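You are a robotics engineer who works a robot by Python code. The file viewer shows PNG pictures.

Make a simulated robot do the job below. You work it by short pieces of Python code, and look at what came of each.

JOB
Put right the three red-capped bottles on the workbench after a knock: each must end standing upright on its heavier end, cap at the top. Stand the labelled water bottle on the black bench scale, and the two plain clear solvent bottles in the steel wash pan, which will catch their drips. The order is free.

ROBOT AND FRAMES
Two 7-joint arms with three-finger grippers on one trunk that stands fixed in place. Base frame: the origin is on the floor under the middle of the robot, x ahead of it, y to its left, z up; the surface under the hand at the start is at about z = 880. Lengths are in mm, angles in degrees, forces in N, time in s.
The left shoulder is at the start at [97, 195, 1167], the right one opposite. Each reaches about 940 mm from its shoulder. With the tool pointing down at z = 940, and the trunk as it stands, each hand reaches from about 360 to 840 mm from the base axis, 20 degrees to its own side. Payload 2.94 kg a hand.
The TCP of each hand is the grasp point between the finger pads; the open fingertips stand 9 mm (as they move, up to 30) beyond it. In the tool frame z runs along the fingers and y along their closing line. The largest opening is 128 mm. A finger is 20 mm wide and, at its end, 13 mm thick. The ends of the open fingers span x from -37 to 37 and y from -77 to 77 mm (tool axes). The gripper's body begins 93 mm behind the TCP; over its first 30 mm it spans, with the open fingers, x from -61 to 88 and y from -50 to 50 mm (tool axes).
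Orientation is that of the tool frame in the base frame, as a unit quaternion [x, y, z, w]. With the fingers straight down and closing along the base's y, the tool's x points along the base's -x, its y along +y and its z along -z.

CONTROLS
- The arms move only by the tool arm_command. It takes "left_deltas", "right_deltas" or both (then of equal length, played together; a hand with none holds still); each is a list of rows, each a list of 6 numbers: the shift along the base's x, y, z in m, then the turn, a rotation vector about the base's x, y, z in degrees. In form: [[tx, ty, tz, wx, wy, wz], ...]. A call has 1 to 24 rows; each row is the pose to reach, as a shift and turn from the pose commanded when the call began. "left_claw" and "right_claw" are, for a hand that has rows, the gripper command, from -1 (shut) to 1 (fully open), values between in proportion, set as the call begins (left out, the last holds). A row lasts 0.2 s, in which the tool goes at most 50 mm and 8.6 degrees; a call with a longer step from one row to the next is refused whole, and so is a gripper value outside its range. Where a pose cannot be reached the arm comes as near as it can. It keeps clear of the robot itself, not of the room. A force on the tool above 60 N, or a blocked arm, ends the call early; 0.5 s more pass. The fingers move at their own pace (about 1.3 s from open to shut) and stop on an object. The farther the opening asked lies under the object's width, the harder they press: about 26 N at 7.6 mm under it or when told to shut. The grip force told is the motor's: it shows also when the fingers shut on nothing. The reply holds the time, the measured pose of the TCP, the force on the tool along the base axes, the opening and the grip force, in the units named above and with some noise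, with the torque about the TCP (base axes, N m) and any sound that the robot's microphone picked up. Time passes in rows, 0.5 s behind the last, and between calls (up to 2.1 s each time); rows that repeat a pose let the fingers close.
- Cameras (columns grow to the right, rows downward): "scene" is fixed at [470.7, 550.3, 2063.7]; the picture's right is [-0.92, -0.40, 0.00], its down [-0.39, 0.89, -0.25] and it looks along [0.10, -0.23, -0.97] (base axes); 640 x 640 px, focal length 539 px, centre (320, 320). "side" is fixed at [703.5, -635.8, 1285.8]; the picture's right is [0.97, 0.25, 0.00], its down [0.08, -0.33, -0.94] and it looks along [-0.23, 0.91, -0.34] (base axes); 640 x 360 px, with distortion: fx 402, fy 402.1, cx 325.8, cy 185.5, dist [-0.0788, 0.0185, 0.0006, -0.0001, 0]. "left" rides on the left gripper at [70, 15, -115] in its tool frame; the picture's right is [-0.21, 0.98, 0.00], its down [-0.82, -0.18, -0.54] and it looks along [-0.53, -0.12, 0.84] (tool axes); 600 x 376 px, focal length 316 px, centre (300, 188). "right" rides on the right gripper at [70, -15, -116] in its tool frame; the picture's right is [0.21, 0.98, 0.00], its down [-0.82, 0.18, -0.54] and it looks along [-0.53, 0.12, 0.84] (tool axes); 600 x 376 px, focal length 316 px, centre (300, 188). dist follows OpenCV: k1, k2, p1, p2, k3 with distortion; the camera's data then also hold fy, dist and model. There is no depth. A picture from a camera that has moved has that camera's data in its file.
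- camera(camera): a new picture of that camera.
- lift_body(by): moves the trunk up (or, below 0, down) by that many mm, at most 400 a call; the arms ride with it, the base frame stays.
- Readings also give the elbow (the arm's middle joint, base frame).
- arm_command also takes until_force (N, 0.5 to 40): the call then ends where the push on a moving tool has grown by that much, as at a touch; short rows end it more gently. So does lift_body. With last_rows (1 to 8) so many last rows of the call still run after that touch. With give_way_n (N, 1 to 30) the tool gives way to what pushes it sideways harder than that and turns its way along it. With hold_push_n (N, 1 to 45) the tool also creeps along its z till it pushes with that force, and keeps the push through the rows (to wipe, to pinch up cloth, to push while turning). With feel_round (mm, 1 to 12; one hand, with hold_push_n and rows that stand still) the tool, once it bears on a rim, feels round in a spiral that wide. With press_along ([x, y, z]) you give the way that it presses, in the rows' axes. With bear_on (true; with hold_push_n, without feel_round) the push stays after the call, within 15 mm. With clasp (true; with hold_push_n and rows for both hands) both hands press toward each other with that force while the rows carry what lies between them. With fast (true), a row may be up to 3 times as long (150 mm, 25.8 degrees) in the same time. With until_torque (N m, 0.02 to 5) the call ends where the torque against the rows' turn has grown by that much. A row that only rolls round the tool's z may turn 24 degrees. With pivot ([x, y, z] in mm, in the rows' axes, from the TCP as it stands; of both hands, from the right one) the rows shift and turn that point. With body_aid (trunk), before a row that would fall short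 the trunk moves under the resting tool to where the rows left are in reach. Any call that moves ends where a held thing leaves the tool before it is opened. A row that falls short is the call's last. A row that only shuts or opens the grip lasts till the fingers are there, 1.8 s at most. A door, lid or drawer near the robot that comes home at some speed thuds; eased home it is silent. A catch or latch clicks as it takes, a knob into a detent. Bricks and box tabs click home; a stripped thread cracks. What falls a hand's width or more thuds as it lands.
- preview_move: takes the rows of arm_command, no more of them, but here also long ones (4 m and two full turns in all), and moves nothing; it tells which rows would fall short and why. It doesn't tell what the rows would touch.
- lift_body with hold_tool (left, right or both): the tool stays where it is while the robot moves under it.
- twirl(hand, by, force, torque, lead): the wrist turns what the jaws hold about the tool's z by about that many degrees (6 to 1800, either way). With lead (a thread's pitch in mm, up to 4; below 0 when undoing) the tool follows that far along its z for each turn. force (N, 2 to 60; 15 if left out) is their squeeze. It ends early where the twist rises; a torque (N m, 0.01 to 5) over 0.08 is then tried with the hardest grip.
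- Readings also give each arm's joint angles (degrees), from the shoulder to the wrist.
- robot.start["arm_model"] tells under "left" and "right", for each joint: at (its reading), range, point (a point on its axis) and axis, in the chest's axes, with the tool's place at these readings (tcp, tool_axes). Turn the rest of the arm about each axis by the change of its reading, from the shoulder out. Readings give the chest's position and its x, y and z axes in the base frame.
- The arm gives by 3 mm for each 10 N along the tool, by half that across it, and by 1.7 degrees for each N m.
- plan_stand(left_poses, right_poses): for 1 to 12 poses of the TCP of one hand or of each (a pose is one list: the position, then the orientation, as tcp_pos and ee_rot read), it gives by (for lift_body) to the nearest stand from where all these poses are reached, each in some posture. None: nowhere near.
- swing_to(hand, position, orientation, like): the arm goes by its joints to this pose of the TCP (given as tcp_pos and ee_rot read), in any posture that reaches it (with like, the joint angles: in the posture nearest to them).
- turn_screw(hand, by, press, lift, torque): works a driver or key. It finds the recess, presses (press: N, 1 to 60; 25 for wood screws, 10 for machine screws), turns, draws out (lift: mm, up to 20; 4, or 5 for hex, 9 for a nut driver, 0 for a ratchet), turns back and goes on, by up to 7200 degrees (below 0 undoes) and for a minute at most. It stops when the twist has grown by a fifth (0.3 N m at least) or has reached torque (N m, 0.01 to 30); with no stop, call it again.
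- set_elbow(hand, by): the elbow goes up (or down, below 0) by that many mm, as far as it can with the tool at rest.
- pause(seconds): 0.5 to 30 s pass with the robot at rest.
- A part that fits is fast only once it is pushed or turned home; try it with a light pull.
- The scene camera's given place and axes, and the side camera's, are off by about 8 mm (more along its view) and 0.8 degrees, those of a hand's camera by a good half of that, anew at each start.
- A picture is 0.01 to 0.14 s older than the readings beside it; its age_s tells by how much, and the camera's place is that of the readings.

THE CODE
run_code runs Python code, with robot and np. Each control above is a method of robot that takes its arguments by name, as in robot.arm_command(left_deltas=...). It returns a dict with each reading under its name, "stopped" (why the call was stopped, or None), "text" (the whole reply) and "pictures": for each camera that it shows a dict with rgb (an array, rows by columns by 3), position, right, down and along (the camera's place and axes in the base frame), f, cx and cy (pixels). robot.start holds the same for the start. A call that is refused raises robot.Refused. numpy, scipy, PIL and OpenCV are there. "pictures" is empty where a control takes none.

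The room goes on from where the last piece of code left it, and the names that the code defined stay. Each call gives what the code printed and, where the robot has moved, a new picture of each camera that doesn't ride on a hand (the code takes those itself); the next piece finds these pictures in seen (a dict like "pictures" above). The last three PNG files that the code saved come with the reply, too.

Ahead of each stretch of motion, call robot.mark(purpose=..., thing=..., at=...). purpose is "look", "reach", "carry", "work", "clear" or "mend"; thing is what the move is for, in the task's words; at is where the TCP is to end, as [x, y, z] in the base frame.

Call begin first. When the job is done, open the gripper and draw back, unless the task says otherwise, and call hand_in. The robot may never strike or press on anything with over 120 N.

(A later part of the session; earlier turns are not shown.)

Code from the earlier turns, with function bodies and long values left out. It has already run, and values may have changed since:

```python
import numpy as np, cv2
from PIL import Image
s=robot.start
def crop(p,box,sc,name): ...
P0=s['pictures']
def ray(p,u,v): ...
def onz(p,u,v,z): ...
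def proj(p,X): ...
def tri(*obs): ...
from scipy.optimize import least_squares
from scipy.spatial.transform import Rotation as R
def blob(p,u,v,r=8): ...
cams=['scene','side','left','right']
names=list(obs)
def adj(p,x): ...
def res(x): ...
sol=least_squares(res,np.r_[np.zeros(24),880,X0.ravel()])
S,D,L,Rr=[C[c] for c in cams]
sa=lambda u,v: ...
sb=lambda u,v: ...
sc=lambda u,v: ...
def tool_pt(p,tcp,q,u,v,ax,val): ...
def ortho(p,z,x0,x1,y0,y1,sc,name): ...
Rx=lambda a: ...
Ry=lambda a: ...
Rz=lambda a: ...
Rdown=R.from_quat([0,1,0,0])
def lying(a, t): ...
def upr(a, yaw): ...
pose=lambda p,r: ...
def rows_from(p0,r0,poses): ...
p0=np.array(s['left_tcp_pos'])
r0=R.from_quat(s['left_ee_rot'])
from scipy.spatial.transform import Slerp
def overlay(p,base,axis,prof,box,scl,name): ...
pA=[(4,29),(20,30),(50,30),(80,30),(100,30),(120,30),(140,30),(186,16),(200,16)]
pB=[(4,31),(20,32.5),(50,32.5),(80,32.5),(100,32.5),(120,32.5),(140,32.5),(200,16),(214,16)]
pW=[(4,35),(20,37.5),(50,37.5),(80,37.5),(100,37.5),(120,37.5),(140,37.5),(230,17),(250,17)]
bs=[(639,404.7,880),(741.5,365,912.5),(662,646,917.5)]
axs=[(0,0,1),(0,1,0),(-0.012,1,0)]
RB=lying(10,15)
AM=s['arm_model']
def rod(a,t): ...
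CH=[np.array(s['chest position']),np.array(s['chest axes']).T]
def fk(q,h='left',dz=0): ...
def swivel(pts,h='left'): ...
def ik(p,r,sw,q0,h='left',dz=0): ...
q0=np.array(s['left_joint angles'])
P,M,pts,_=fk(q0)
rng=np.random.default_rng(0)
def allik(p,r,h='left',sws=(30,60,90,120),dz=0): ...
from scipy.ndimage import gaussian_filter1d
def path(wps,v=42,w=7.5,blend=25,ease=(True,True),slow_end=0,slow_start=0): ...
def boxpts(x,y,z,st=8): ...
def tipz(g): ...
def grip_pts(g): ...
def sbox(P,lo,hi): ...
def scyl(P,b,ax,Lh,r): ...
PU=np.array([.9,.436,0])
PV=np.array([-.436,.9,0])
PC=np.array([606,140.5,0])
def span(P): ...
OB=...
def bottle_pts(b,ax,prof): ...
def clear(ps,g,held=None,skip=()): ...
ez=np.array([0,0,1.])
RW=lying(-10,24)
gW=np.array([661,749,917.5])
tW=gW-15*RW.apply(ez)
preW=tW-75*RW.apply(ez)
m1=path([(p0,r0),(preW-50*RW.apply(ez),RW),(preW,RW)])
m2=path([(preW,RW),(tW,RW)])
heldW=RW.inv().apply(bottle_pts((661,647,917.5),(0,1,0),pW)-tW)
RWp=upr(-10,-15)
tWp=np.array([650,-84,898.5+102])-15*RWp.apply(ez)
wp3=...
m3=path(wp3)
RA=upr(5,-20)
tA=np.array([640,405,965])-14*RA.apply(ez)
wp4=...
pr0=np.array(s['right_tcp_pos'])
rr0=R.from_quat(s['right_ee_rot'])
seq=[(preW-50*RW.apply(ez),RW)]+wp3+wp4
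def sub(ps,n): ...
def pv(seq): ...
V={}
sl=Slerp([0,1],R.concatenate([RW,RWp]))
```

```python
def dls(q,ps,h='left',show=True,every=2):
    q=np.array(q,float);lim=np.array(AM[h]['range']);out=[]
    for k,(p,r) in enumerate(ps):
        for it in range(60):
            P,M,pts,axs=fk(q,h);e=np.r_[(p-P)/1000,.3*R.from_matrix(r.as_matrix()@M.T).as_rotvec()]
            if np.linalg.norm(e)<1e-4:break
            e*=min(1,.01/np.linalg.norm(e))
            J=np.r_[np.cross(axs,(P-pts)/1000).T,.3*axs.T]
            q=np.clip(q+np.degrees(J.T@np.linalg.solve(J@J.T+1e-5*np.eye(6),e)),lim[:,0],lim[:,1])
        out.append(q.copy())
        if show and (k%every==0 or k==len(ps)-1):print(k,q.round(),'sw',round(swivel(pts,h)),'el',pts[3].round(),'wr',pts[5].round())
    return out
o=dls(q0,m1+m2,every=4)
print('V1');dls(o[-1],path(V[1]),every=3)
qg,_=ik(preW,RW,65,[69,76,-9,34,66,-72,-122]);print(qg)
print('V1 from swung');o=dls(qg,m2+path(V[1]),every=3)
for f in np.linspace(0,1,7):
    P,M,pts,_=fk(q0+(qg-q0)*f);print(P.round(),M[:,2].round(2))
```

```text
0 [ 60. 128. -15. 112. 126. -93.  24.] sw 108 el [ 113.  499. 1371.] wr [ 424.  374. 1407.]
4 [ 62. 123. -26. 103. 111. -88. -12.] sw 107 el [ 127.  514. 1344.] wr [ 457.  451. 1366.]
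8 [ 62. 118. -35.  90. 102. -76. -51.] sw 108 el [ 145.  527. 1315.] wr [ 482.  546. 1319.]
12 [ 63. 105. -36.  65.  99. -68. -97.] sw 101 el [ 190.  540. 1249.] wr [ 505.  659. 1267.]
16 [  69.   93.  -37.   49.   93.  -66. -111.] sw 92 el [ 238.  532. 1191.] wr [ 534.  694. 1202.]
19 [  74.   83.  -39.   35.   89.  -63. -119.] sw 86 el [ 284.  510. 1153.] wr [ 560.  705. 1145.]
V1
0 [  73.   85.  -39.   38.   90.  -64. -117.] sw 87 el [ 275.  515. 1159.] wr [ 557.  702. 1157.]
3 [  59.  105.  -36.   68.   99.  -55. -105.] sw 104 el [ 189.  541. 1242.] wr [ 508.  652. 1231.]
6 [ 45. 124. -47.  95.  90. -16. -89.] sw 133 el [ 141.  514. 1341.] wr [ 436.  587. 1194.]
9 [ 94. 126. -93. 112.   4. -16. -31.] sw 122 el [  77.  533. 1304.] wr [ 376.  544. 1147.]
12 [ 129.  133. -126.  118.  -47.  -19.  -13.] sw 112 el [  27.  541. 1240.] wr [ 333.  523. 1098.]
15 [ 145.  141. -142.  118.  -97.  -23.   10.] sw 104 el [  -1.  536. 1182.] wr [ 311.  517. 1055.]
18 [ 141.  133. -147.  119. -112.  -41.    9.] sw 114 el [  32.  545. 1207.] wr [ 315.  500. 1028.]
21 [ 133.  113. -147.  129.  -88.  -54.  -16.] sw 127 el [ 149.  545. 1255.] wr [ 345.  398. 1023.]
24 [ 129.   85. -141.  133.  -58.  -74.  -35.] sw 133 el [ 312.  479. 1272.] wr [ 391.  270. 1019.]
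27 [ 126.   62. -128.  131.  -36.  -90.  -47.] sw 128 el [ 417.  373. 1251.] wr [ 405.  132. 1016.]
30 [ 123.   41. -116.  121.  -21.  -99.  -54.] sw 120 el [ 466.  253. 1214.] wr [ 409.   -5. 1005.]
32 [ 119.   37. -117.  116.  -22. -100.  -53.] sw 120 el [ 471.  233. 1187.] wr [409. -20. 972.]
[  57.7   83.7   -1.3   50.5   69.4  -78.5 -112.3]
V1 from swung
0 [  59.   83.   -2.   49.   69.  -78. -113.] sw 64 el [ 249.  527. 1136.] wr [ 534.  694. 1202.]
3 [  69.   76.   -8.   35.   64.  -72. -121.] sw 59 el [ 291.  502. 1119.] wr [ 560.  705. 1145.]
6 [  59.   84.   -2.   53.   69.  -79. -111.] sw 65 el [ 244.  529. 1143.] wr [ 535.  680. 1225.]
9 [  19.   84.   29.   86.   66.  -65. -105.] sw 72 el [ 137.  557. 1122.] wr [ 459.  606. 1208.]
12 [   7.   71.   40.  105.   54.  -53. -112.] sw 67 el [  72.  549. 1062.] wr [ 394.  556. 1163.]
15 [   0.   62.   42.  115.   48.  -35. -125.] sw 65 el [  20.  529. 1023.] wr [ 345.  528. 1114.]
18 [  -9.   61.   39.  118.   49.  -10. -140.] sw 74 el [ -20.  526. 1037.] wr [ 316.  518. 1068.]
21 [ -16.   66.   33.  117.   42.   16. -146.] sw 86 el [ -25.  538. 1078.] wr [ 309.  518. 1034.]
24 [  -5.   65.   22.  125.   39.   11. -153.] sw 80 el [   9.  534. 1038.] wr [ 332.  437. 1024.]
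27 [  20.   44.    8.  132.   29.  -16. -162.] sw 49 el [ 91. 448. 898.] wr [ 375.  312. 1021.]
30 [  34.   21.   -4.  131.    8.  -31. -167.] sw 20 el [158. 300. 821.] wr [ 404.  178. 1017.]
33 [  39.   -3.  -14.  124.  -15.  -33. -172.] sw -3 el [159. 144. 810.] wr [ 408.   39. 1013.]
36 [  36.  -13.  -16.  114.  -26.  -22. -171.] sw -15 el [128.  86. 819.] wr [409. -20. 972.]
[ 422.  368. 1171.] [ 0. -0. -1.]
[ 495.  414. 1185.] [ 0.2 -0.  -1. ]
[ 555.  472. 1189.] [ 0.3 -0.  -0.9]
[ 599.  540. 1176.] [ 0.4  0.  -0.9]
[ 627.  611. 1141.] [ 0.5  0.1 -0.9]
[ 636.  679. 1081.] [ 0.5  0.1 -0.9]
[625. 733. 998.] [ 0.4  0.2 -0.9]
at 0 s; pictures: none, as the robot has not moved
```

```python
print('check'); dls(q0,path([(p0,r0),([639,402,1130],Rdown),([639,402,1000],Rdown)])+path([([639,402,1000],Rdown),([639,402,1080],Rdown),([646,152,1080],Rdown)]),every=4)
RA=upr(5,-20);tA=np.array([640,405,965])-14*RA.apply(ez)
RAp=upr(5,-20);tAp=np.array([650,143,967])-14*RAp.apply(ez)
RB=lying(5,15);gB=np.array([741.5,450,912.5]);tB=gB-15*RB.apply(ez);preB=tB-80*RB.apply(ez)
RBp=upr(5,-35);tBp=np.array([564,138,968])-15*RBp.apply(ez)
heldB=RB.inv().apply(bottle_pts((741.5,365,912.5),(0,1,0),pB)-tB)
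wp5=[(tA,RA),(tA+[0,0,75],RA),(tAp+[0,0,75],RAp),(tAp,RAp)]
wp6=[(tAp,RAp),(tAp+[-65,24,10],RAp),([580,300,1030],RAp),(preB-40*RB.apply(ez),RB),(tB,RB)]
wp7=[(tB,RB),(tB-110*RB.apply(ez),RB),([600,320,1050],RBp),(tBp+[-10,60,78],RBp),(tBp+[0,0,75],RBp),(tBp,RBp)]
wp8=[(tBp,RBp),(tBp+[-57,40,10],RBp),([480,290,1050],RBp)]
for sw in (70,76,82):
    qg,_=ik(preW,RW,sw,[69,76,-9,34,66,-72,-122]);q=qg;print('== sw',sw,qg)
    for nm,m in [('in',m2),('W',path(V[1])),('toA',path(wp4)),('A',path(wp5)),('toB',path(wp6)),('B',path(wp7)),('out',path(wp8))]:
        o=np.array(dls(q,m,show=False));q=o[-1];pts=fk(q)[2];print(nm,len(m),q.round(),round(swivel(pts)),pts[3].round(),'min',o.min(0).round(),'max',o.max(0).round())
```

```text
check
0 [ 56. 126. -10. 111. 126. -94.  27.] sw 108 el [ 123.  500. 1368.] wr [ 432.  370. 1408.]
4 [  2. 140.  19.  81. 135. -82.   9.] sw 131 el [ 238.  425. 1405.] wr [ 573.  392. 1381.]
8 [-22. 147.  26.  69. 141. -70.   2.] sw 143 el [ 314.  395. 1361.] wr [ 639.  402. 1270.]
12 [-22. 147.  26.  69. 141. -71.   2.] sw 143 el [ 312.  395. 1364.] wr [ 639.  401. 1280.]
16 [-28. 147.  54.  74. 127. -80.  25.] sw 125 el [ 325.  386. 1355.] wr [ 641.  274. 1319.]
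20 [-38. 147.  75.  75. 118. -86.  40.] sw 112 el [ 341.  388. 1326.] wr [ 639.  229. 1331.]
== sw 70 [  58.    85.7   -6.2   50.5   73.8  -76.4 -111.6]
in 4 [  69.   77.  -12.   35.   68.  -70. -120.] 64 [ 290.  504. 1124.] min [  59.   77.  -12.   35.   68.  -76. -120.] max [  69.   84.   -7.   49.   73.  -70. -113.]
W 33 [  36.  -10.  -17.  114.  -30.  -24. -165.] -11 [135. 100. 816.] min [ -15.  -10.  -18.   38.  -30.  -77. -166.] max [  67.   92.   42.  132.   78.   17. -103.]
toA 18 [   7.   75.    7.  106.   37.    8. -147.] 89 [  81.  550. 1065.] min [ -17.  -10.  -22.  106.  -31.  -35. -165.] max [  33.   75.   25.  138.   37.   14. -146.]
A 12 [  31.   41.   -8.  126.    6.  -34. -148.] 44 [154. 413. 877.] min [   3.   41.   -8.  107.    6.  -42. -148.] max [  36.   79.   17.  132.   40.    7. -144.]
toB 26 [ 75.  59.  -7.  60.  56. -95. -92.] 47 [ 354.  435. 1062.] min [   8.   41.   -8.   60.    7. -105. -147.] max [ 78.  69.  18. 136.  60. -23. -89.]
B 28 [  18.   49.   -2.  133.   39.  -21. -172.] 56 [ 84. 467. 917.] min [   5.   49.   -6.   61.   39. -103. -172.] max [ 78.  79.  27. 138.  95. -10. -89.]
out 7 [ -35.   80.   40.  134.   54.   14. -159.] 104 [  -4.  556. 1184.] min [ -35.   50.   -1.  134.   40.  -20. -172.] max [  16.   80.   40.  139.   55.   14. -159.]
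== sw 76 [  58.9   88.1  -12.6   50.6   79.   -73.8 -110.9]
in 4 [  70.   79.  -18.   35.   73.  -69. -120.] 69 [ 288.  506. 1130.] min [  60.   79.  -18.   35.   73.  -73. -120.] max [  70.   87.  -13.   49.   78.  -69. -112.]
W 33 [  38.   -6.  -20.  115.  -36.  -26. -155.] -6 [148. 122. 812.] min [ -13.   -6.  -20.   38.  -36.  -74. -158.] max [  68.   99.   42.  132.   86.   16. -101.]
toA 18 [   7.   74.    8.  106.   28.    7. -138.] 88 [  79.  548. 1059.] min [ -16.   -6.  -24.  106.  -37.  -36. -157.] max [  35.   74.   26.  138.   28.   13. -138.]
A 12 [  32.   45.  -11.  126.    2.  -34. -140.] 49 [161. 429. 892.] min [   3.   45.  -11.  107.    2.  -41. -140.] max [  36.   79.   17.  132.   31.    7. -135.]
toB 26 [ 76.  62. -12.  60.  61. -92. -90.] 53 [ 350.  444. 1074.] min [   7.   45.  -12.   60.    2. -102. -140.] max [ 78.  75.  17. 136.  66. -21. -87.]
B 28 [  18.   49.   -2.  133.   39.  -21. -172.] 56 [ 84. 467. 917.] min [   4.   49.  -12.   61.   39. -100. -172.] max [ 78.  80.  27. 138.  95. -10. -88.]
out 7 [ -35.   80.   40.  134.   54.   14. -159.] 104 [  -4.  556. 1184.] min [ -35.   50.   -1.  134.   40.  -20. -172.] max [  16.   80.   40.  139.   55.   14. -159.]
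== sw 82 [  60.8   90.5  -19.8   50.7   84.2  -71.2 -110.5]
in 4 [  71.   80.  -24.   35.   78.  -67. -119.] 74 [ 286.  508. 1137.] min [  62.   80.  -24.   35.   78.  -71. -119.] max [  71.   89.  -20.   49.   83.  -67. -111.]
W 33 [ -53.  147.   39.  123.  164.  115. -172.] 140 [ 351.  412. 1256.] min [ -53.   82.  -42.   38.   79.  -72. -172.] max [  69.  147.   39.  128.  164.  115. -100.]
toA 18 [ -36.  147.   -9.  103.  118.   80. -168.] -179 [ 328.  418. 1308.] min [ -55.  146.  -25.  103.  114.   80. -172.] max [ -25.  147.   40.  134.  163.  115. -168.]
A 12 [ -40.  147.   15.  123.  146.   90. -172.] 158 [ 338.  411. 1298.] min [ -40.  147.  -19.  104.  116.   71. -172.] max [ -15.  147.   15.  128.  147.   90. -166.]
toB 26 [ -54.  147.   48.   45.  146.  -56. -103.] 140 [ 353.  411. 1251.] min [ -54.  146.  -16.   45.  129.  -57. -172.] max [   6.  147.   48.  132.  164.   95. -103.]
B 28 [  21.   68.  -14.  133.  -14.  -16. -109.] 77 [ 123.  524. 1005.] min [ -53.   68.  -14.   46.  -14.  -62. -109.] max [ 22. 147.  49. 138. 143.   9. -80.]
out 7 [ -23.   71.   35.  134.   -8.    9. -100.] 91 [ -26.  546. 1117.] min [ -23.   68.  -11.  134.  -15.  -15. -109.] max [  18.   71.   35.  138.   -8.    9. -100.]
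at 0 s; pictures: none, as the robot has not moved
```

```python
def sim(q,legs):
    for nm,m in legs:
        o=np.array(dls(q,m,show=False));q=o[-1];pts=fk(q)[2];err=max(np.linalg.norm(fk(a)[0]-p) for a,(p,r) in zip(o,m))
        print(nm,len(m),q.round().astype(int),round(swivel(pts)),pts[3].round().astype(int),'min',o.min(0).round().astype(int),'max',o.max(0).round().astype(int),'err',round(err),'step',round(np.abs(np.diff(o,axis=0)).max()))
    return q
RA=Rdown;tA=np.array([640,402.5,1000]);preA=tA+[0,0,135];tAp=np.array([650,141,1002.])
wA=[(tA,RA),(tA+[0,0,72],RA),(tAp+[0,0,72],RA),(tAp,RA)]
wtoW=[(tAp,RA),(tAp+[0,0,140],RA),(preW-50*RW.apply(ez),RW),(tW,RW)]
wW=[(tW,RW),(tW+[-15,-25,100],RW),([660,380,1070],upr(-10,-10)),([570,230,1060],upr(-10,-35)),([545,130,1060],upr(-10,-40)),([565,20,1060],upr(-10,-30)),(tWp+[0,0,58],RWp),(tWp,RWp)]
wtoB=[(tWp,RWp),(tWp+[-72,19,15],RWp),([545,60,1040],upr(-5,-35)),([560,200,1040],upr(0,-35)),([640,320,1060],upr(20,-20)),(preB-40*RB.apply(ez),RB),(tB,RB)]
wB=[(tB,RB),(tB-110*RB.apply(ez),RB),([650,330,1050],upr(5,-15)),([560,220,1045],RBp),(tBp+[0,0,75],RBp),(tBp,RBp)]
wout=[(tBp,RBp),(tBp+[-57,40,10],RBp),([490,260,1020],RBp)]
for sw in (70,80,90,100):
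    qg,c=ik(preA,RA,sw,[97,84,-59,80,94,-94,21]);print('== sw',sw,qg,round(c))
    sim(qg,[('in',path([(preA,RA),(tA,RA)]))]+[(n,path(w)) for n,w in [('A',wA),('toW',wtoW),('W',wW),('toB',wtoB),('B',wB),('out',wout)]])
```

```text
== sw 70 [ 104.    79.3  -42.8   72.1   87.5 -115.    18.2] 10
in 6 [  89   80  -44   80   88 -100   20] 81 [ 319  489 1179] min [  89   79  -44   72   87 -115   18] max [ 103   81  -43   80   88 -100   20] err 0 step 4
A 11 [ 100   57  -49   88   83 -106   51] 74 [ 422  374 1152] min [  90   57  -49   78   83 -112   20] max [ 106   81  -43   88   89 -102   51] err 0 step 6
toW 22 [  81   86  -57   35  101  -59 -119] 99 [ 285  510 1170] min [  79   57  -57   35   84 -115 -119] max [114 105 -47  90 102 -59  51] err 0 step 14
W 33 [ 84  41 -78 115 -43 -80 -83] 78 [ 405  314 1005] min [  69   41  -78   38  -84  -81 -117] max [ 86 117 -56 140 101 -27 -17] err 0 step 19
toB 32 [ 90  76 -56  61  92 -74 -86] 89 [ 339  473 1163] min [ 74  41 -81  61 -69 -85 -96] max [ 96 113 -53 141  94 -15 -28] err 0 step 30
B 27 [ 58  92 -65 135 -59 -38 -50] 111 [ 218  540 1158] min [ 58  77 -65  62 -68 -81 -85] max [ 95 111 -54 140  94 -33 -24] err 0 step 15
out 6 [ 48 120 -67 138 -89 -48 -12] 140 [ 141  529 1309] min [ 48  94 -67 136 -89 -48 -48] max [ 57 120 -65 141 -61 -38 -12] err 0 step 11
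== sw 80 [ 112.    82.1  -56.9   71.8   93.7 -110.5   18. ] 0
in 6 [ 98  84 -59  80  94 -94  20] 90 [ 315  490 1210] min [  98   82  -59   73   94 -109   18] max [111  84 -57  80  95 -94  20] err 0 step 4
A 11 [108  61 -62  88  90 -98  51] 84 [ 419  382 1190] min [  99   61  -62   78   90 -105   20] max [113  84 -58  88  95 -96  51] err 0 step 6
toW 22 [  85   87  -66   35  107  -57 -120] 105 [ 287  509 1179] min [  84   61  -67   35   87 -111 -120] max [119 105 -58  90 107 -57  51] err 0 step 14
W 33 [ 88  41 -83 115 -41 -83 -79] 84 [ 418  310 1027] min [  77   41  -85   38  -84  -84 -118] max [ 91 116 -66 140 107 -28 -17] err 0 step 18
toB 32 [ 95  78 -66  61  97 -70 -86] 95 [ 340  473 1179] min [ 83  42 -88  61 -70 -88 -95] max [102 113 -63 141  98 -15 -28] err 0 step 31
B 27 [ 67  93 -75 135 -60 -40 -48] 115 [ 229  537 1171] min [ 67  79 -75  62 -68 -78 -86] max [101 111 -64 140  98 -33 -25] err 0 step 14
out 6 [ 59 119 -77 138 -90 -46 -12] 138 [ 133  533 1303] min [ 59  95 -77 136 -90 -46 -46] max [ 66 119 -75 141 -62 -41 -12] err 0 step 11
== sw 90 [ 123.8   84.5  -76.3   72.1  101.2 -104.1   17.1] 0
in 6 [111  86 -80  80 101 -88  19] 100 [ 313  486 1246] min [ 111   85  -80   73  101 -103   17] max [123  86 -76  80 102 -88  19] err 0 step 5
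A 11 [118  64 -79  88  99 -89  51] 97 [ 413  382 1241] min [112  64 -79  79  99 -96  19] max [123  86 -77  88 103 -89  51] err 0 step 6
toW 22 [  94   87  -86   36  120  -54 -122] 117 [ 292  506 1195] min [  94   64  -87   36   90 -102 -122] max [129 106 -76  91 120 -54  51] err 0 step 14
W 33 [ 99  41 -95 115 -36 -90 -71] 96 [ 443  293 1079] min [  95   41 -105   38  -85  -90 -120] max [106 116 -87 140 118 -29 -16] err 0 step 18
toB 32 [106  79 -86  61 108 -64 -88] 107 [ 344  468 1212] min [  98   42 -108   61  -71  -95  -95] max [116 113 -84 141 108 -15 -27] err 0 step 31
B 27 [ 86  94 -97 135 -63 -45 -44] 121 [ 249  528 1195] min [ 86  80 -97  62 -70 -72 -87] max [115 111 -85 140 108 -33 -25] err 0 step 13
out 6 [ 81 119 -98 138 -93 -42 -12] 134 [ 119  539 1290] min [ 81  95 -99 136 -93 -46 -43] max [ 85 119 -97 141 -64 -42 -12] err 0 step 10
== sw 100 [137.5  84.8 -97.5  72.2 108.5 -97.9  15.4] 0
in 6 [ 126   86 -101   80  108  -81   18] 109 [ 313  476 1279] min [ 126   85 -101   73  108  -97   16] max [137  86 -98  80 109 -81  18] err 0 step 5
A 11 [131  64 -99  88 108 -79  48] 110 [ 407  369 1293] min [ 127   64 -101   79  108  -90   18] max [136  86 -97  88 111 -79  48] err 0 step 5
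toW 22 [ 102   87 -105   36  132  -51 -124] 128 [ 299  500 1209] min [ 102   64 -107   36   92  -94 -124] max [141 106 -95  91 132 -50  48] err 0 step 15
W 33 [ 110   39 -108  115  -30  -96  -61] 109 [ 462  263 1134] min [ 105   39 -128   38  -85  -96 -123] max [ 125  117 -106  139  130  -31  -16] err 0 step 17
toB 32 [ 117   79 -107   61  119  -58  -91] 119 [ 350  457 1242] min [ 109   40 -133   61  -73 -103  -95] max [ 133  114 -106  141  119  -15  -27] err 0 step 31
B 27 [ 104   92 -119  135  -64  -51  -40] 127 [ 272  514 1220] min [ 104   80 -119   62  -71  -66  -90] max [ 133  111 -107  140  119  -33  -25] err 0 step 13
out 6 [ 103  120 -119  138  -96  -38  -11] 130 [ 103  544 1275] min [ 102   94 -122  136  -96  -51  -40] max [ 104  120 -119  140  -66  -38  -11] err 0 step 10
at 0 s; pictures: none, as the robot has not moved
```

```python
def bright(p,box,scl,g=0.6):
    im=Image.fromarray((255*(p['rgb']/255.)**g).astype('u1')).crop(box);return im.resize((im.width*scl,im.height*scl),Image.BICUBIC)
def hcat(ims,name):
    W=sum(i.width for i in ims);H=max(i.height for i in ims);o=Image.new('RGB',(W,H));x=0
    for i in ims:o.paste(i,(x,0));x+=i.width
    o.save(name)
hcat([bright(L,(100,160,200,280),5),bright(L,(440,30,540,150),5),bright(L,(440,160,540,280),5)],'a.png')
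hcat([bright(Rr,(90,110,190,230),5),bright(Rr,(435,110,535,230),5),bright(Rr,(380,200,480,320),5)],'b.png')
hcat([bright(D,(285,20,385,160),6),bright(S,(335,340,415,430),9)],'c.png')
```

```text
at 0 s; pictures: a.png, b.png, c.png
```

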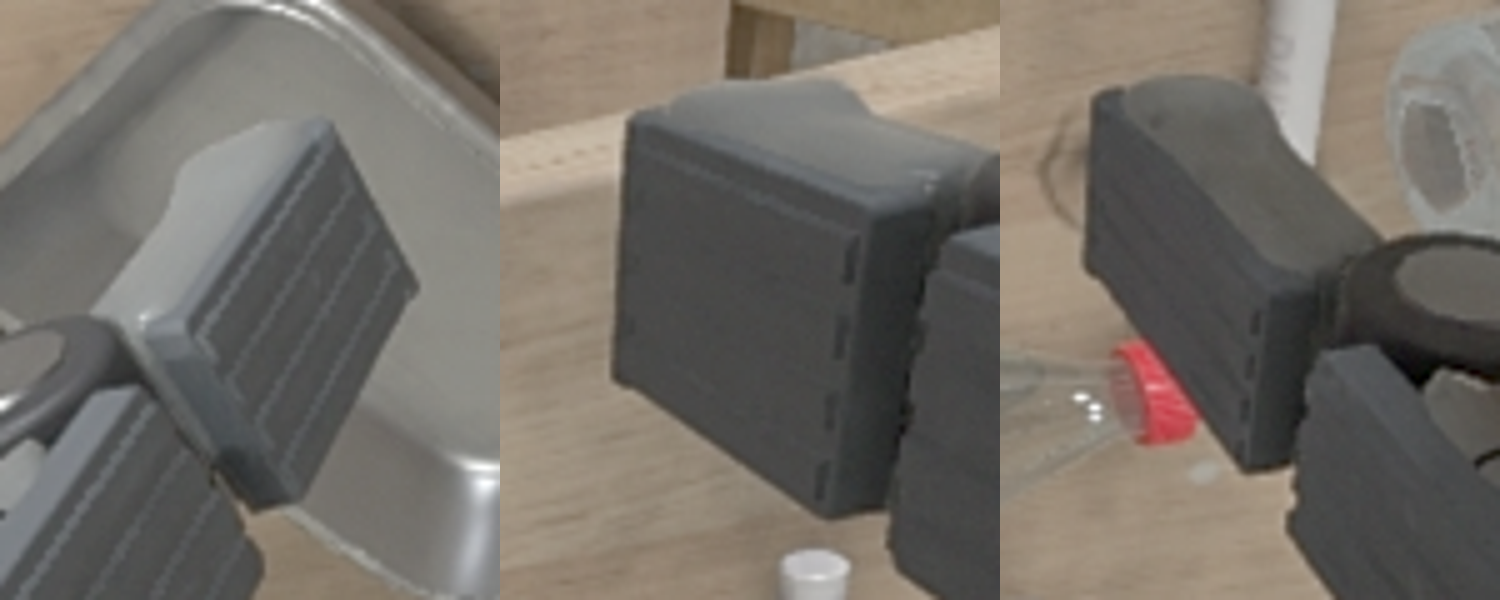

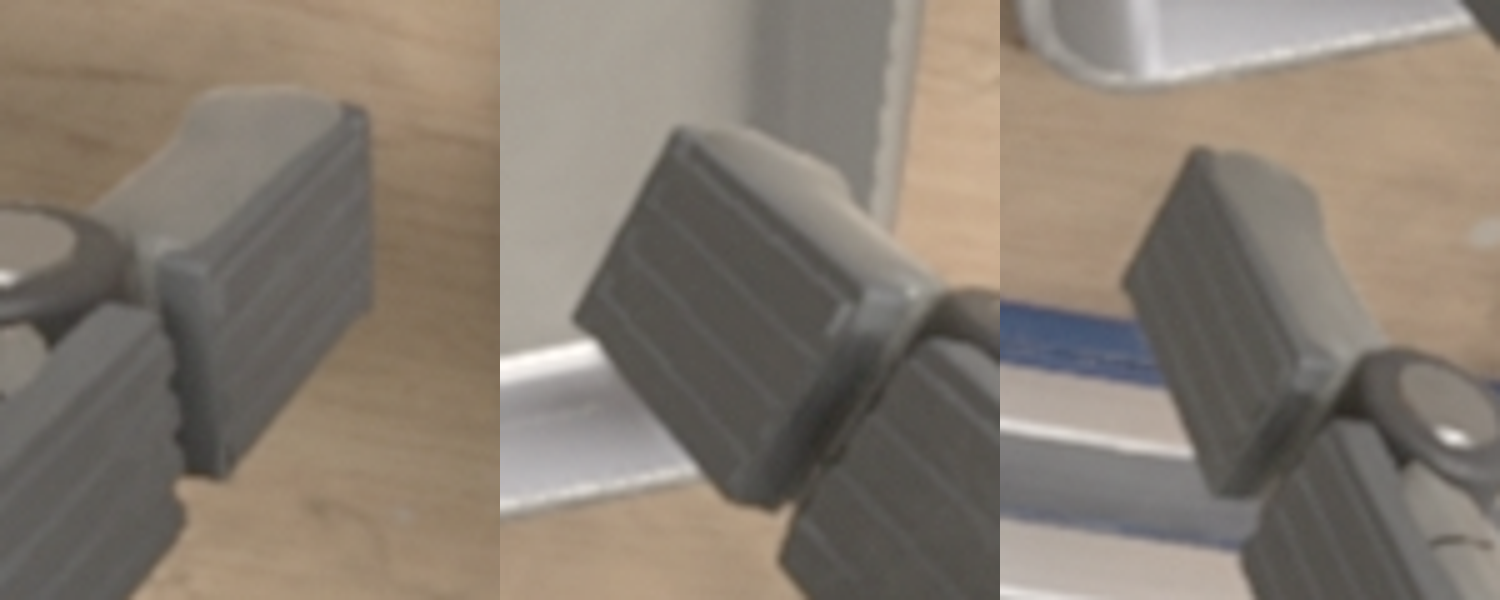

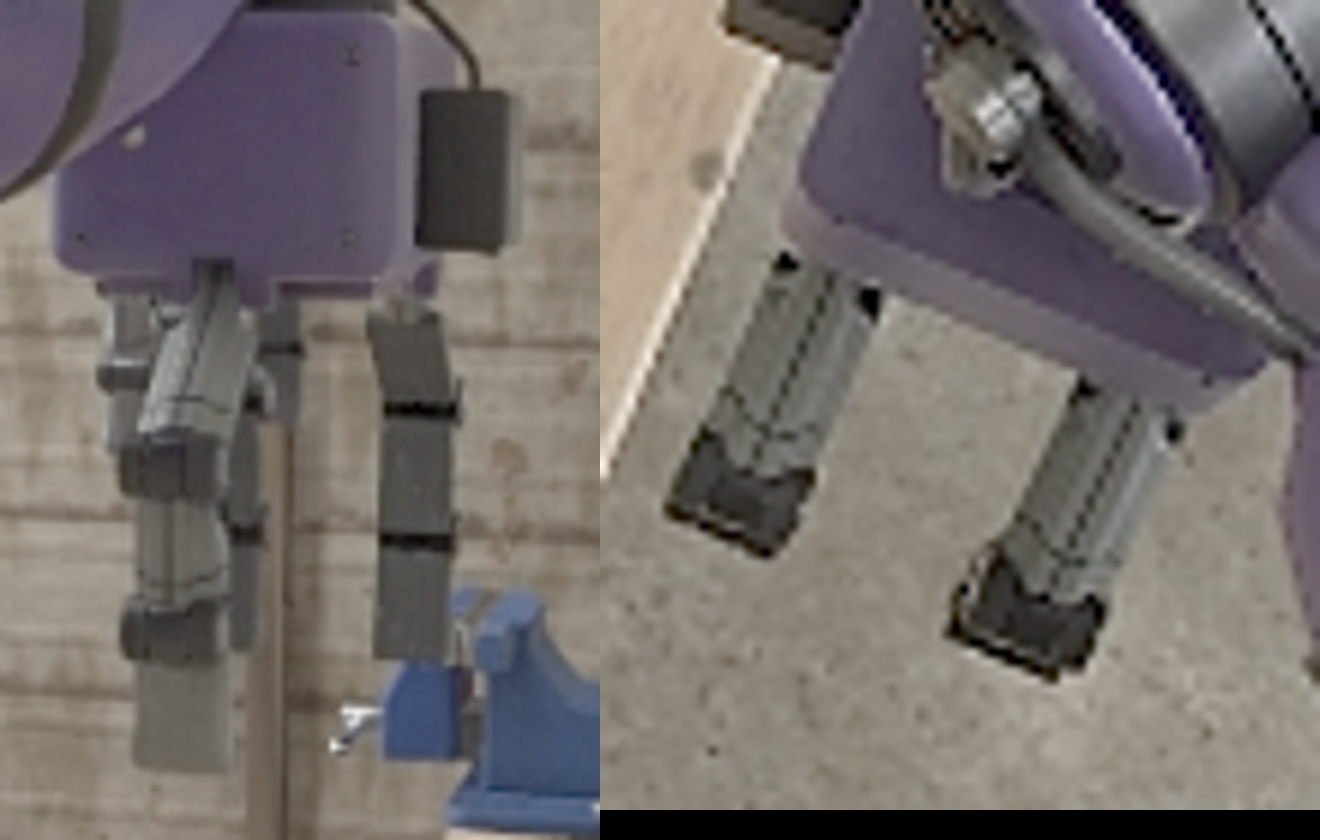

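```python
# (camera, hand, tool point [z None = pad's rear end], pixel)
FT=[]
def add(c,h,o,k,x,y,pts):
    for (xx,zz),uv in zip(((x+10,9),(x-10,9),(x-10,None),(x+10,None)),pts):
        FT.append((c,h,(xx,y,zz),(o[0]+(uv[0]-500*k)/5,o[1]+uv[1]/5)))
add('left','left',(100,160),0,0,-64,[(331,118),(420,289),(299,503),(183,325)])
add('left','left',(440,30),1,27,64,[(628,112),(613,380),(829,523),(870,212)])
add('left','left',(440,160),2,-27,64,[(1093,93),(1085,272),(1246,473),(1273,292)])
add('right','right',(90,110),0,0,-64,[(368,105),(373,307),(222,480),(205,265)])
add('right','right',(435,110),1,27,64,[(677,126),(572,320),(735,502),(866,290)])
add('right','right',(380,200),2,-27,64,[(1195,146),(1121,281),(1215,495),(1305,350)])
FT+=[('side','right',(-17,64,9),(285+374/6,20+659/6)),('side','right',(-37,64,9),(285+445/6,20+661/6)),('side','right',(0,-68,9),(285+182/6,20+771/6))]
TP={h:(np.array(s[h+'_tcp_pos']),R.from_quat(s[h+'_ee_rot'])) for h in('left','right')}
def res2(x):
    r=list(res(x[:-7]));Cc={c:adj(P0[c],x[6*i:6*i+6]) for i,c in enumerate(cams)}
    for c,h,t,uv in FT:
        t=[t[0],t[1],x[-1] if t[2] is None else t[2]];e=x[-7:-4] if h=='left' else x[-4:-1]
        r+=list((proj(Cc[c],TP[h][0]+e+TP[h][1].apply(t))-uv)/(1.5 if c!='side' else .6))
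    return np.r_[r,x[-7:-1]/.4]
sol2=least_squares(res2,np.r_[sol.x,np.zeros(6),-21])
print(sol2.cost,np.round(sol2.x[:24].reshape(4,6),2).tolist(),sol2.x[24],sol2.x[-7:])
for n,Xi,Xo in zip(names,sol2.x[25:-7].reshape(-1,3),sol.x[25:].reshape(-1,3)):print(n,Xi.round(1),Xi-Xo)
print(sol2.fun[-60:])
```

```text
31.129822637807887 [[-7.62, 1.57, -2.12, 0.32, 0.7, -0.13], [0.74, 0.6, -4.39, 0.1, -0.31, 0.04], [0.27, -4.75, -5.47, 0.15, -0.07, -0.27], [-3.26, -4.04, 0.55, -0.01, 0.17, 0.17]] 877.3592042600206 [  0.    0.    0.2   0.1   0.1  -0.  -20.1]
h451 [530.2 461.  877.4] [-2.5 -4.4 -2.7]
h331 [530.5 340.8 877.4] [-2.5 -4.1 -2.7]
h211 [530.7 220.6 877.4] [-2.5 -3.9 -2.7]
h571 [529.7 580.4 877.3] [-2.5 -4.4 -2.7]
h691 [529.5 700.6 877.3] [-2.5 -4.6 -2.7]
h-29 [531.  -19.3 877.4] [-2.5 -3.7 -2.7]
h-149 [ 531.1 -139.5  877.4] [-2.5 -4.1 -2.7]
lcd [560.  -87.8 896. ] [-2.5 -3.6 -2.3]
cap [ 636.4  400.7 1076.5] [-2.6 -4.  -3.2]
scap [785.4 322.2 891. ] [-2.9 -4.1 -2.4]
spot [782.6 296.8 877.3] [-2.8 -4.  -2.7]
spot2 [ 593.6 -247.8  877.4] [-2.3 -4.3 -2.7]
spot3 [581.4 449.8 877.4] [-2.5 -4.3 -2.7]
logo [735.8 -86.1 896.7] [-2.8 -3.7 -1.7]
bolt [884.3 539.  881.3] [-2.9 -4.6 -2.9]
[-0.5 -0.7  0.  -0.5  1.5  0.8  0.7 -0.6  0.6 -0.7  0.6 -0.3 -0.9  0.7
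 -0.4 -1.5  0.5  0.1  0.2 -0.4 -0.9  2.3 -1.   0.9 -0.3 -0.4 -0.6 -0.5
  0.9  1.6  1.  -0.2  0.6 -1.4  0.1 -0.7 -1.3  0.4  0.9 -1.5 -0.1 -0.2
 -0.3  0.2 -1.4  1.3 -0.7  1.3 -0.6 -0.1 -0.4  0.4  0.6 -0.5  0.1  0.1
  0.4  0.1  0.2 -0.1]
at 0 s; pictures: none, as the robot has not moved
```

```python
XC={c:sol2.x[6*i:6*i+6].copy() for i,c in enumerate(cams)}
st={'last':s}
def cur(h='left'):
    r=st['last'];return np.array(r[h+'_tcp_pos'],float),R.from_quat(r[h+'_ee_rot'])
def rep(r):
    st['last']=r
    print('t',r['t'],'stop',r['stopped'],{k[5:]:r[k] for k in r if k.startswith('left_')},{k:r[k] for k in r if 'sound' in k or 'heard' in k},'chest',r.get('chest position'))
    return r
def fix(c,p):
    x=XC[c].copy()
    if c in('left','right'):
        T=cur(c)[1]*TP[c][1].inv();x=np.r_[T.apply(x[:3]),T.apply(x[3:])]
    return adj(p,x)
LOG=[]
def cam(c):
    r=robot.camera(camera=c);p=r['pictures'][c];LOG.append((c,p,cur()));return fix(c,p)
tA=np.array([637.4,398.4,998.]);preA=tA+[0,0,118]
qg,c=ik(preA,Rdown,82,[112,82,-57,72,94,-110,18]);print(qg,c)
print([fk(q0+(qg-q0)*f)[0].round() for f in np.linspace(0,1,6)])
robot.mark(purpose='reach',thing='standing clear solvent bottle',at=tA.tolist())
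r=rep(robot.swing_to(hand='left',position=preA.tolist(),orientation=[0,1,0,0],like=qg.round(1).tolist()))
print(r['text'])
L1=cam('left')
SH=np.array([-2.5,-4.2,-2.6])
pA=[(4,27),(20,29),(50,29),(80,29),(100,29),(120,28),(186,16),(201,16)]
bs=[np.array([640,405.3,880])+SH,np.array([741.5,365,912.5])+SH,np.array([661.5,646,917.5])+SH];axs=[(0,0,1),(0,1,0),(-0.005,1,0)]
overlay(L1,bs[:2],axs,[pA,pB],(0,0,600,376),2,'a.png')
```

```text
[ 109.8   83.1  -57.5   74.7   94.7 -108.    19.5] 1.3498631678650638e-23
[array([ 422.,  368., 1171.]), array([ 461.,  406., 1164.]), array([ 502.,  428., 1146.]), array([ 547.,  432., 1127.]), array([ 593.,  421., 1114.]), array([ 637.,  398., 1116.])]
Traceback (most recent call last):
  File "code19", line 22, in <module>
    r=rep(robot.swing_to(hand='left',position=preA.tolist(),orientation=[0,1,0,0],like=qg.round(1).tolist()))
          ~~~~~~~~~~~~~~^^^^^^^^^^^^^^^^^^^^^^^^^^^^^^^^^^^^^^^^^^^^^^^^^^^^^^^^^^^^^^^^^^^^^^^^^^^^^^^^^^^^
Refused: it found no way there; nothing moved
at 0 s; pictures: scene, side
```

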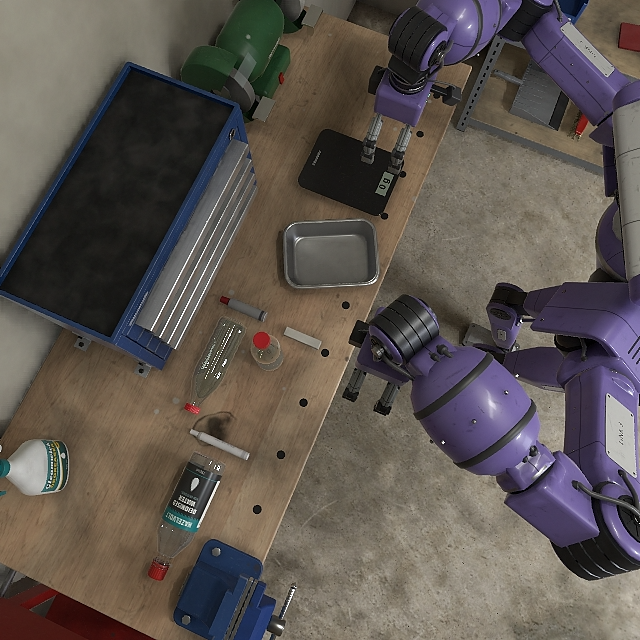

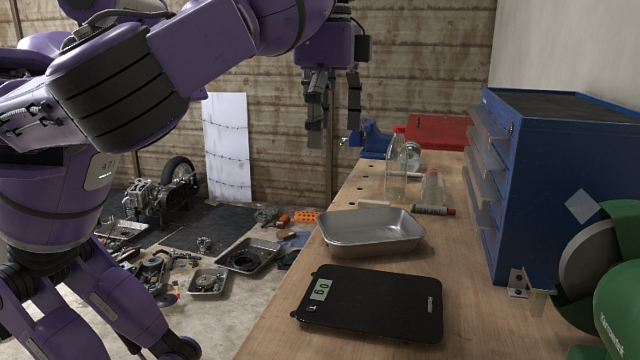

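```python
done=False
for off,sw in [((0,0,118),92),((0,0,140),90),((0,0,140),100),((-30,0,160),90),((-60,0,160),90)]:
    pe=tA+off
    qg,c=ik(pe,Rdown,sw,[112,82,-57,72,94,-110,18]);print(off,sw,qg)
    try:
        r=rep(robot.swing_to(hand='left',position=pe.tolist(),orientation=[0.,1.,0.,0.],like=qg.round(1).tolist()));done=True;break
    except robot.Refused as e: print('refused',e)
SH=np.array([-2.5,-4.2,-2.6])
pA=[(4,27),(20,29),(50,29),(80,29),(100,29),(120,28),(186,16),(201,16)]
bs=[np.array([640,405.3,880])+SH,np.array([741.5,365,912.5])+SH,np.array([661.5,646,917.5])+SH];axs=[(0,0,1),(0,1,0),(-0.005,1,0)]
if done:
    print(r['text']);L1=cam('left');overlay(L1,bs[:2],axs,[pA,pB],(0,0,600,376),2,'a.png')
```

```text
(0, 0, 118) 92 [ 122.7   85.4  -77.7   75.   102.  -101.4   18.5]
refused it found no way there; nothing moved
(0, 0, 140) 90 [ 124.3   84.7  -76.5   73.   101.6 -104.3   17.9]
refused it found no way there; nothing moved
(0, 0, 140) 100 [138.3  85.  -97.9  73.1 108.8 -98.   16.2]
refused it found no way there; nothing moved
(-30, 0, 160) 90 [ 128.5   89.   -79.2   78.9  104.2 -105.6   20.4]
refused it found no way there; nothing moved
(-60, 0, 160) 90 [ 129.2   93.7  -79.7   86.   105.9 -105.3   23. ]
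refused it found no way there; nothing moved
at 0 s; pictures: scene, side
```

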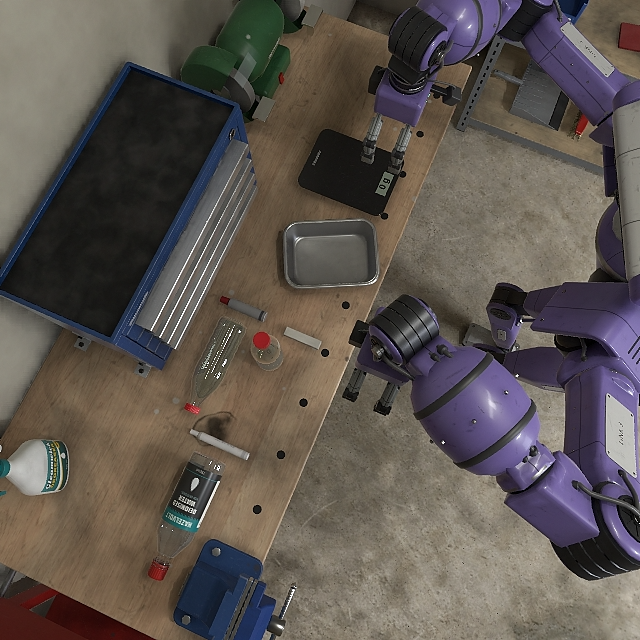

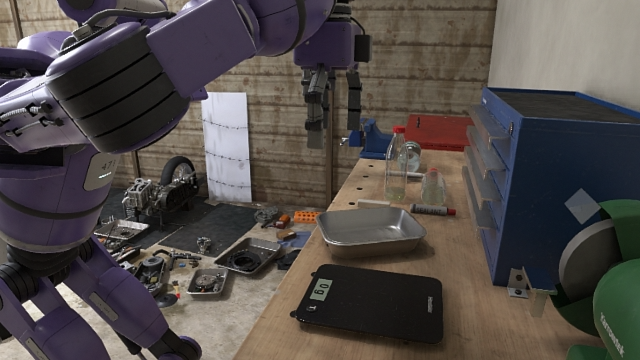

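```python
OB0=dict(OB);OB={k:(lambda P,f=f:f(P-SH)) for k,f in OB0.items()}
ZT=877.5
cA=np.array([637.5,401.1,ZT]);cAp=np.array([648,140,ZT+2]);cBp=np.array([562,133,ZT+2]);cWp=np.array([648,-88,896.3])
OB['Ap']=lambda P:scyl(P,cAp,(0,0,1),202,29)
gW=np.array([661,749,917.5])+SH;tW=gW-15*RW.apply(ez);preW=tW-75*RW.apply(ez);tWp=cWp+[0,0,102]-15*RWp.apply(ez)
gB=np.array([741.5,450,912.5])+SH;tB=gB-15*RB.apply(ez);preB=tB-80*RB.apply(ez)
RBp=upr(5,-38);tBp=cBp+[0,0,85]-15*RBp.apply(ez)
wW=[(tW,RW),(tW+[-15,-25,100],RW),([660,380,1070],upr(-10,-10)),([565,230,1060],upr(-10,-35)),([538,130,1060],upr(-10,-40)),([560,20,1060],upr(-10,-30)),(tWp+[0,0,58],RWp),(tWp,RWp)]
wtoB=[(tWp,RWp),(tWp+[-72,19,15],RWp),([535,60,1040],upr(-5,-35)),([545,200,1040],upr(0,-35)),([640,320,1060],upr(20,-20)),(preB-40*RB.apply(ez),RB),(tB,RB)]
wB=[(tB,RB),(tB-110*RB.apply(ez),RB),([650,330,1050],upr(5,-15)),([555,220,1045],RBp),(tBp+[0,0,75],RBp),(tBp,RBp)]
wout=[(tBp,RBp),(tBp+[-55,43,10],RBp),([490,260,1020],RBp)]
def slant(b,yaw): return Rz(yaw)*Ry(-b)*Rdown
for b,y1,y2 in [(55,0,-15),(58,10,-10),(0,0,0)]:
    RA=slant(b,y1);RAp=slant(b,y2);hA=88 if b else 106
    tA=cA+[0,0,hA]-14.5*RA.apply(ez);tAp=cAp+[0,0,hA]-14.5*RAp.apply(ez)
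    preA=tA-(95*RA.apply(ez) if b else np.array([110,0,-10]))
    win=[(p0,r0),(preA,RA),(tA,RA)];wA=[(tA,RA),(tA+[0,0,72],RA),(tAp+[0,0,72],RAp),(tAp,RAp)]
    wtoW=[(tAp,RAp),(tAp-120*RAp.apply(ez),RAp),(preW-50*RW.apply(ez),RW),(tW,RW)]
    print('==',b,y1,y2)
    sim(q0,[(n,path(w)) for n,w in [('in',win),('A',wA),('toW',wtoW),('W',wW),('toB',wtoB),('B',wB),('out',wout)]])
    heldA=RA.inv().apply(bottle_pts(cA,(0,0,1),pA)-tA)
    clear(path(win),90,None,('Ap',));clear(path(wA),58,heldA,('A','Ap'));clear(path(wtoW),90,None,('A',))
    pv(win[1:]+wA[1:]+wtoW[1:]+wW[1:])
```

```text
== 55 0 -15
in 12 [ 81 111 -74 122  25 -29  87] 117 [ 167  540 1269] min [ 62 111 -74 114  25 -90  26] max [ 81 136 -17 135 126 -26  87] err 0 step 28
A 11 [ 87  82 -65 131  29 -57  77] 96 [ 309  495 1170] min [ 81  82 -73 123  28 -58  70] max [ 94 114 -62 132  45 -29  84] err 0 step 10
toW 21 [  85   88  -70   39  110  -55 -118] 109 [ 280  513 1185] min [  85   84  -70   39   29  -61 -118] max [ 89 122 -61 144 110 -34  79] err 25 step 20
W 33 [ 89  41 -85 115 -41 -84 -78] 85 [ 422  305 1031] min [  79   41  -88   41  -84  -85 -116] max [ 92 116 -70 140 109 -29 -17] err 0 step 18
toB 32 [ 96  79 -68  62  98 -69 -85] 97 [ 338  474 1183] min [ 85  41 -91  62 -71 -89 -95] max [103 113 -65 143  99 -15 -27] err 0 step 32
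B 27 [ 69  93 -78 134 -66 -38 -43] 116 [ 231  536 1173] min [ 69  80 -78  63 -76 -77 -85] max [102 111 -66 139  99 -32 -18] err 0 step 15
out 6 [ 62 119 -79 136 -96 -45  -6] 137 [ 132  534 1302] min [ 62  95 -79 135 -96 -45 -41] max [ 68 119 -78 139 -68 -39  -6] err 0 step 11
12 rows; wrist 330 435 {'hand-bench': (52, 11), 'hand-small': (58, 11), 'hand-A': (16, 11)}
11 rows; wrist 350 395 {'hand-bench': (51, 10), 'hand-pan': (31, 10), 'held-bench': (2, 10), 'held-pan': (16, 10), 'held-small': (31, 0), 'held-B': (40, 0)}
21 rows; wrist 269 684 {'hand-bench': (4, 20), 'hand-vise': (27, 20), 'hand-pan': (33, 0), 'hand-W': (8, 20), 'hand-Ap': (16, 0)}
    left hand would fall short: row 6, 10 (row 6: joint 4 at its end (1 is at the shoulder); short by 26.0 mm and 0.0 degrees; another posture of the arm reaches the last pose; with body_aid the robot looks for a place from which the rows are in reach)
== 58 10 -10
in 12 [ 70 107 -61 126  19 -45  97] 115 [ 183  541 1251] min [ 62 107 -61 114  19 -90  27] max [ 70 136 -16 141 126 -37 102] err 0 step 24
A 11 [ 80  78 -58 132  22 -65  80] 91 [ 314  490 1135] min [ 70  78 -60 126  21 -67  77] max [ 86 111 -53 134  35 -45  96] err 0 step 7
toW 21 [  79   87  -57   39  102  -58 -117] 101 [ 277  515 1172] min [  70   79  -58   39   23  -70 -117] max [ 80 125 -50 144 113 -28  83] err 52 step 23
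W 33 [ 83  40 -78 114 -43 -80 -83] 78 [ 404  311 1001] min [  68   40  -78   41  -84  -81 -116] max [ 86 117 -57 140 101 -28 -17] err 0 step 19
toB 32 [ 89  77 -55  62  92 -73 -85] 89 [ 336  475 1161] min [ 74  40 -81  62 -70 -85 -95] max [ 95 114 -52 143  93 -15 -27] err 0 step 32
B 27 [ 57  92 -64 133 -64 -35 -46] 111 [ 217  541 1156] min [ 57  78 -64  63 -75 -81 -84] max [ 94 111 -53 138  93 -31 -18] err 0 step 17
out 6 [ 47 120 -66 136 -94 -47  -7] 140 [ 142  529 1311] min [ 47  94 -66 135 -94 -47 -44] max [ 56 120 -64 139 -66 -35  -7] err 0 step 11
12 rows; wrist 298 434 {'hand-bench': (52, 11), 'hand-A': (16, 11)}
11 rows; wrist 337 374 {'hand-bench': (51, 10), 'hand-pan': (24, 10), 'held-bench': (2, 10), 'held-pan': (16, 10), 'held-small': (31, 0), 'held-B': (40, 0)}
21 rows; wrist 250 684 {'hand-bench': (4, 20), 'hand-vise': (27, 20), 'hand-pan': (30, 0), 'hand-W': (8, 20), 'hand-Ap': (16, 0)}
    left hand would fall short: row 6, 7, 10 (row 6: joint 4 at its end (1 is at the shoulder); short by 48.0 mm and 0.0 degrees; another posture of the arm reaches the last pose; with body_aid the robot looks for a place from which the rows are in reach)
== 0 0 0
in 10 [-26 146  28  71 139 -67   4] 143 [ 319  402 1347] min [-26 119 -14  71 117 -92   4] max [ 58 146  28 113 139 -65  28] err 0 step 18
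A 11 [-47 147  77  79 112 -79  43] 112 [ 351  395 1295] min [-47 146  28  69 112 -82   4] max [-19 147  77  79 139 -68  43] err 81 step 10
toW 22 [ -66  140   51   17  160  -54 -134] 143 [ 319  456 1220] min [ -66  115   51   17   93  -94 -134] max [-42 147  86  82 160 -52  43] err 109 step 17
W 33 [  54   23  -45  114  -52  -53 -109] 36 [274 271 856] min [ -66   23  -45   19  -52  -56 -134] max [ 57 139  45 139 164   2 -77] err 72 step 22
toB 32 [ -56  147   54   47  139  -56 -100] 135 [ 354  411 1246] min [ -56   24  -46   47  -53  -63 -115] max [ 53 147  54 142 139 -12 -77] err 1 step 19
B 27 [-52 134  36 127 -66 -58 -27] 139 [ 293  471 1262] min [ -54  109   36   48  -75  -62 -100] max [-21 146  53 133 139 -31 -18] err 0 step 13
out 6 [ -45   96   38  131 -102  -29   -3] 120 [  75  558 1237] min [ -52   96   30  128 -102  -57  -27] max [-44 132  38 133 -67 -29  -3] err 0 step 12
10 rows; wrist 441 583 {'hand-A': (12, 9), 'hand-B': (58, 9)}
11 rows; wrist 558 589 {'hand-pan': (46, 10), 'held-bench': (2, 10), 'held-pan': (16, 10), 'held-small': (31, 0), 'held-B': (40, 0)}
22 rows; wrist 544 684 {'hand-bench': (4, 21), 'hand-vise': (27, 21), 'hand-W': (8, 21), 'hand-Ap': (3, 4)}
    left hand would fall short: row 4, 5, 6, 7, 8, 10 (row 4: joint 2 at its end (1 is at the shoulder); short by 87.0 mm and 0.0 degrees; another posture of the arm reaches the last pose; with body_aid the robot looks for a place from which the rows are in reach)
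at 0 s; pictures: scene, side
```

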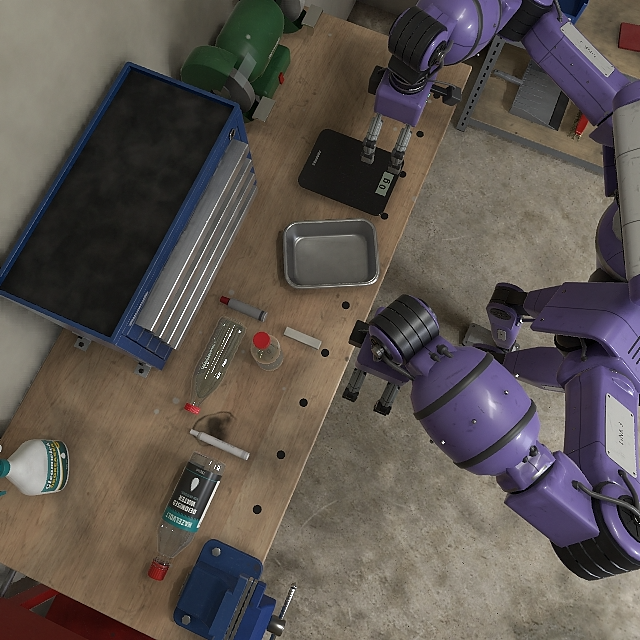

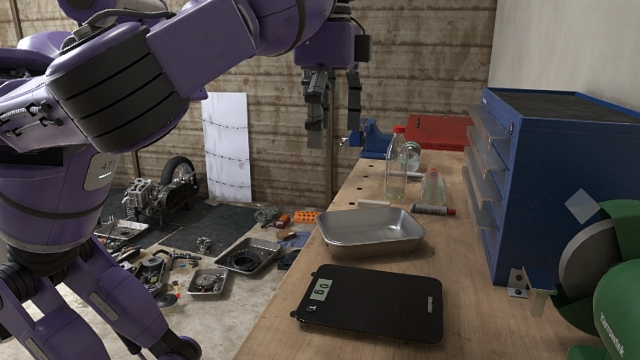

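```python
RA=slant(56,-5);RAp=slant(56,-28);hA=88
tA=cA+[0,0,hA]-14.5*RA.apply(ez);tAp=cAp+[0,0,hA]-14.5*RAp.apply(ez);preA=tA-90*RA.apply(ez)
win=[(p0,r0),(preA,RA),(tA,RA)];wA=[(tA,RA),(tA+[0,0,75],RA),(tAp+[0,0,75],RAp),(tAp,RAp)]
wtoW=[(tAp,RAp),(tAp-90*RAp.apply(ez),RAp),([600,400,1070],Rz(-50)*Ry(-20)*Rdown),(preW-50*RW.apply(ez),RW),(tW,RW)]
sim(q0,[(n,path(w)) for n,w in [('in',win),('A',wA),('toW',wtoW),('W',wW),('toB',wtoB),('B',wB),('out',wout)]])
heldA=RA.inv().apply(bottle_pts(cA,(0,0,1),pA)-tA)
clear(path(win),90,None,('Ap',));clear(path(wA),58,heldA,('A','Ap'));clear(path(wtoW),90,None,('A',));clear(path(wW),75,heldW,('A','W'))
pv(path(win)+path(wA))
pre=win[1:]+wA[1:]+wtoW[1:]
pv(pre)
mW=path(wW)
pv(pre+mW[:15])
pv(pre+sub(mW,15))
```

```text
in 12 [ 90 112 -85 121  22 -22  85] 118 [ 160  541 1271] min [ 62 112 -85 114  22 -90  24] max [ 90 136 -17 132 126 -19  85] err 0 step 30
A 11 [ 91  89 -72 127  32 -36  67] 102 [ 285  510 1200] min [ 91  89 -84 121  27 -37  59] max [ 99 115 -72 129  50 -22  81] err 0 step 13
toW 20 [  89   89  -79   39  115  -54 -119] 113 [ 282  512 1192] min [  89   89  -79   39   33  -77 -119] max [106 110 -71 137 115 -30  67] err 0 step 30
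W 33 [ 94  41 -90 115 -39 -87 -75] 90 [ 433  298 1053] min [  87   41  -96   41  -84  -87 -117] max [ 98 116 -79 140 113 -29 -17] err 0 step 18
toB 32 [101  79 -77  62 103 -66 -86] 102 [ 339  473 1197] min [  92   41 -100   62  -71  -93  -95] max [109 113 -74 143 103 -15 -27] err 0 step 33
B 27 [ 77  94 -87 134 -66 -40 -41] 118 [ 240  532 1184] min [ 77  80 -87  63 -77 -74 -85] max [108 111 -75 139 103 -32 -18] err 0 step 15
out 6 [ 71 119 -88 136 -98 -43  -6] 136 [ 126  536 1296] min [ 71  95 -89 135 -98 -43 -40] max [ 76 119 -87 139 -68 -41  -6] err 0 step 11
12 rows; wrist 344 436 {'hand-bench': (52, 11), 'hand-small': (57, 11), 'hand-A': (16, 11)}
11 rows; wrist 366 403 {'hand-bench': (51, 10), 'hand-pan': (30, 10), 'held-bench': (2, 10), 'held-pan': (15, 10), 'held-small': (31, 0), 'held-B': (40, 0)}
20 rows; wrist 324 684 {'hand-bench': (4, 19), 'hand-vise': (27, 19), 'hand-pan': (30, 0), 'hand-W': (8, 19), 'hand-Ap': (16, 0)}
33 rows; wrist 300 681 {'hand-bench': (16, 0), 'hand-vise': (32, 0), 'hand-scale': (18, 32), 'hand-pan': (42, 32), 'hand-Ap': (24, 24), 'held-bench': (12, 0), 'held-vise': (26, 1), 'held-scale': (0, 32), 'held-pan': (34, 27), 'held-small': (18, 0), 'held-B': (35, 16), 'held-Ap': (23, 23)}
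    every row is in reach
    every row is in reach
    every row is in reach
    left hand would fall short: row 18 (row 18: the arm would meet the robot's body; short by 40.0 mm and 225.0 degrees; another posture of the arm reaches the last pose; with body_aid the robot looks for a place from which the rows are in reach)
at 0 s; pictures: scene, side
```

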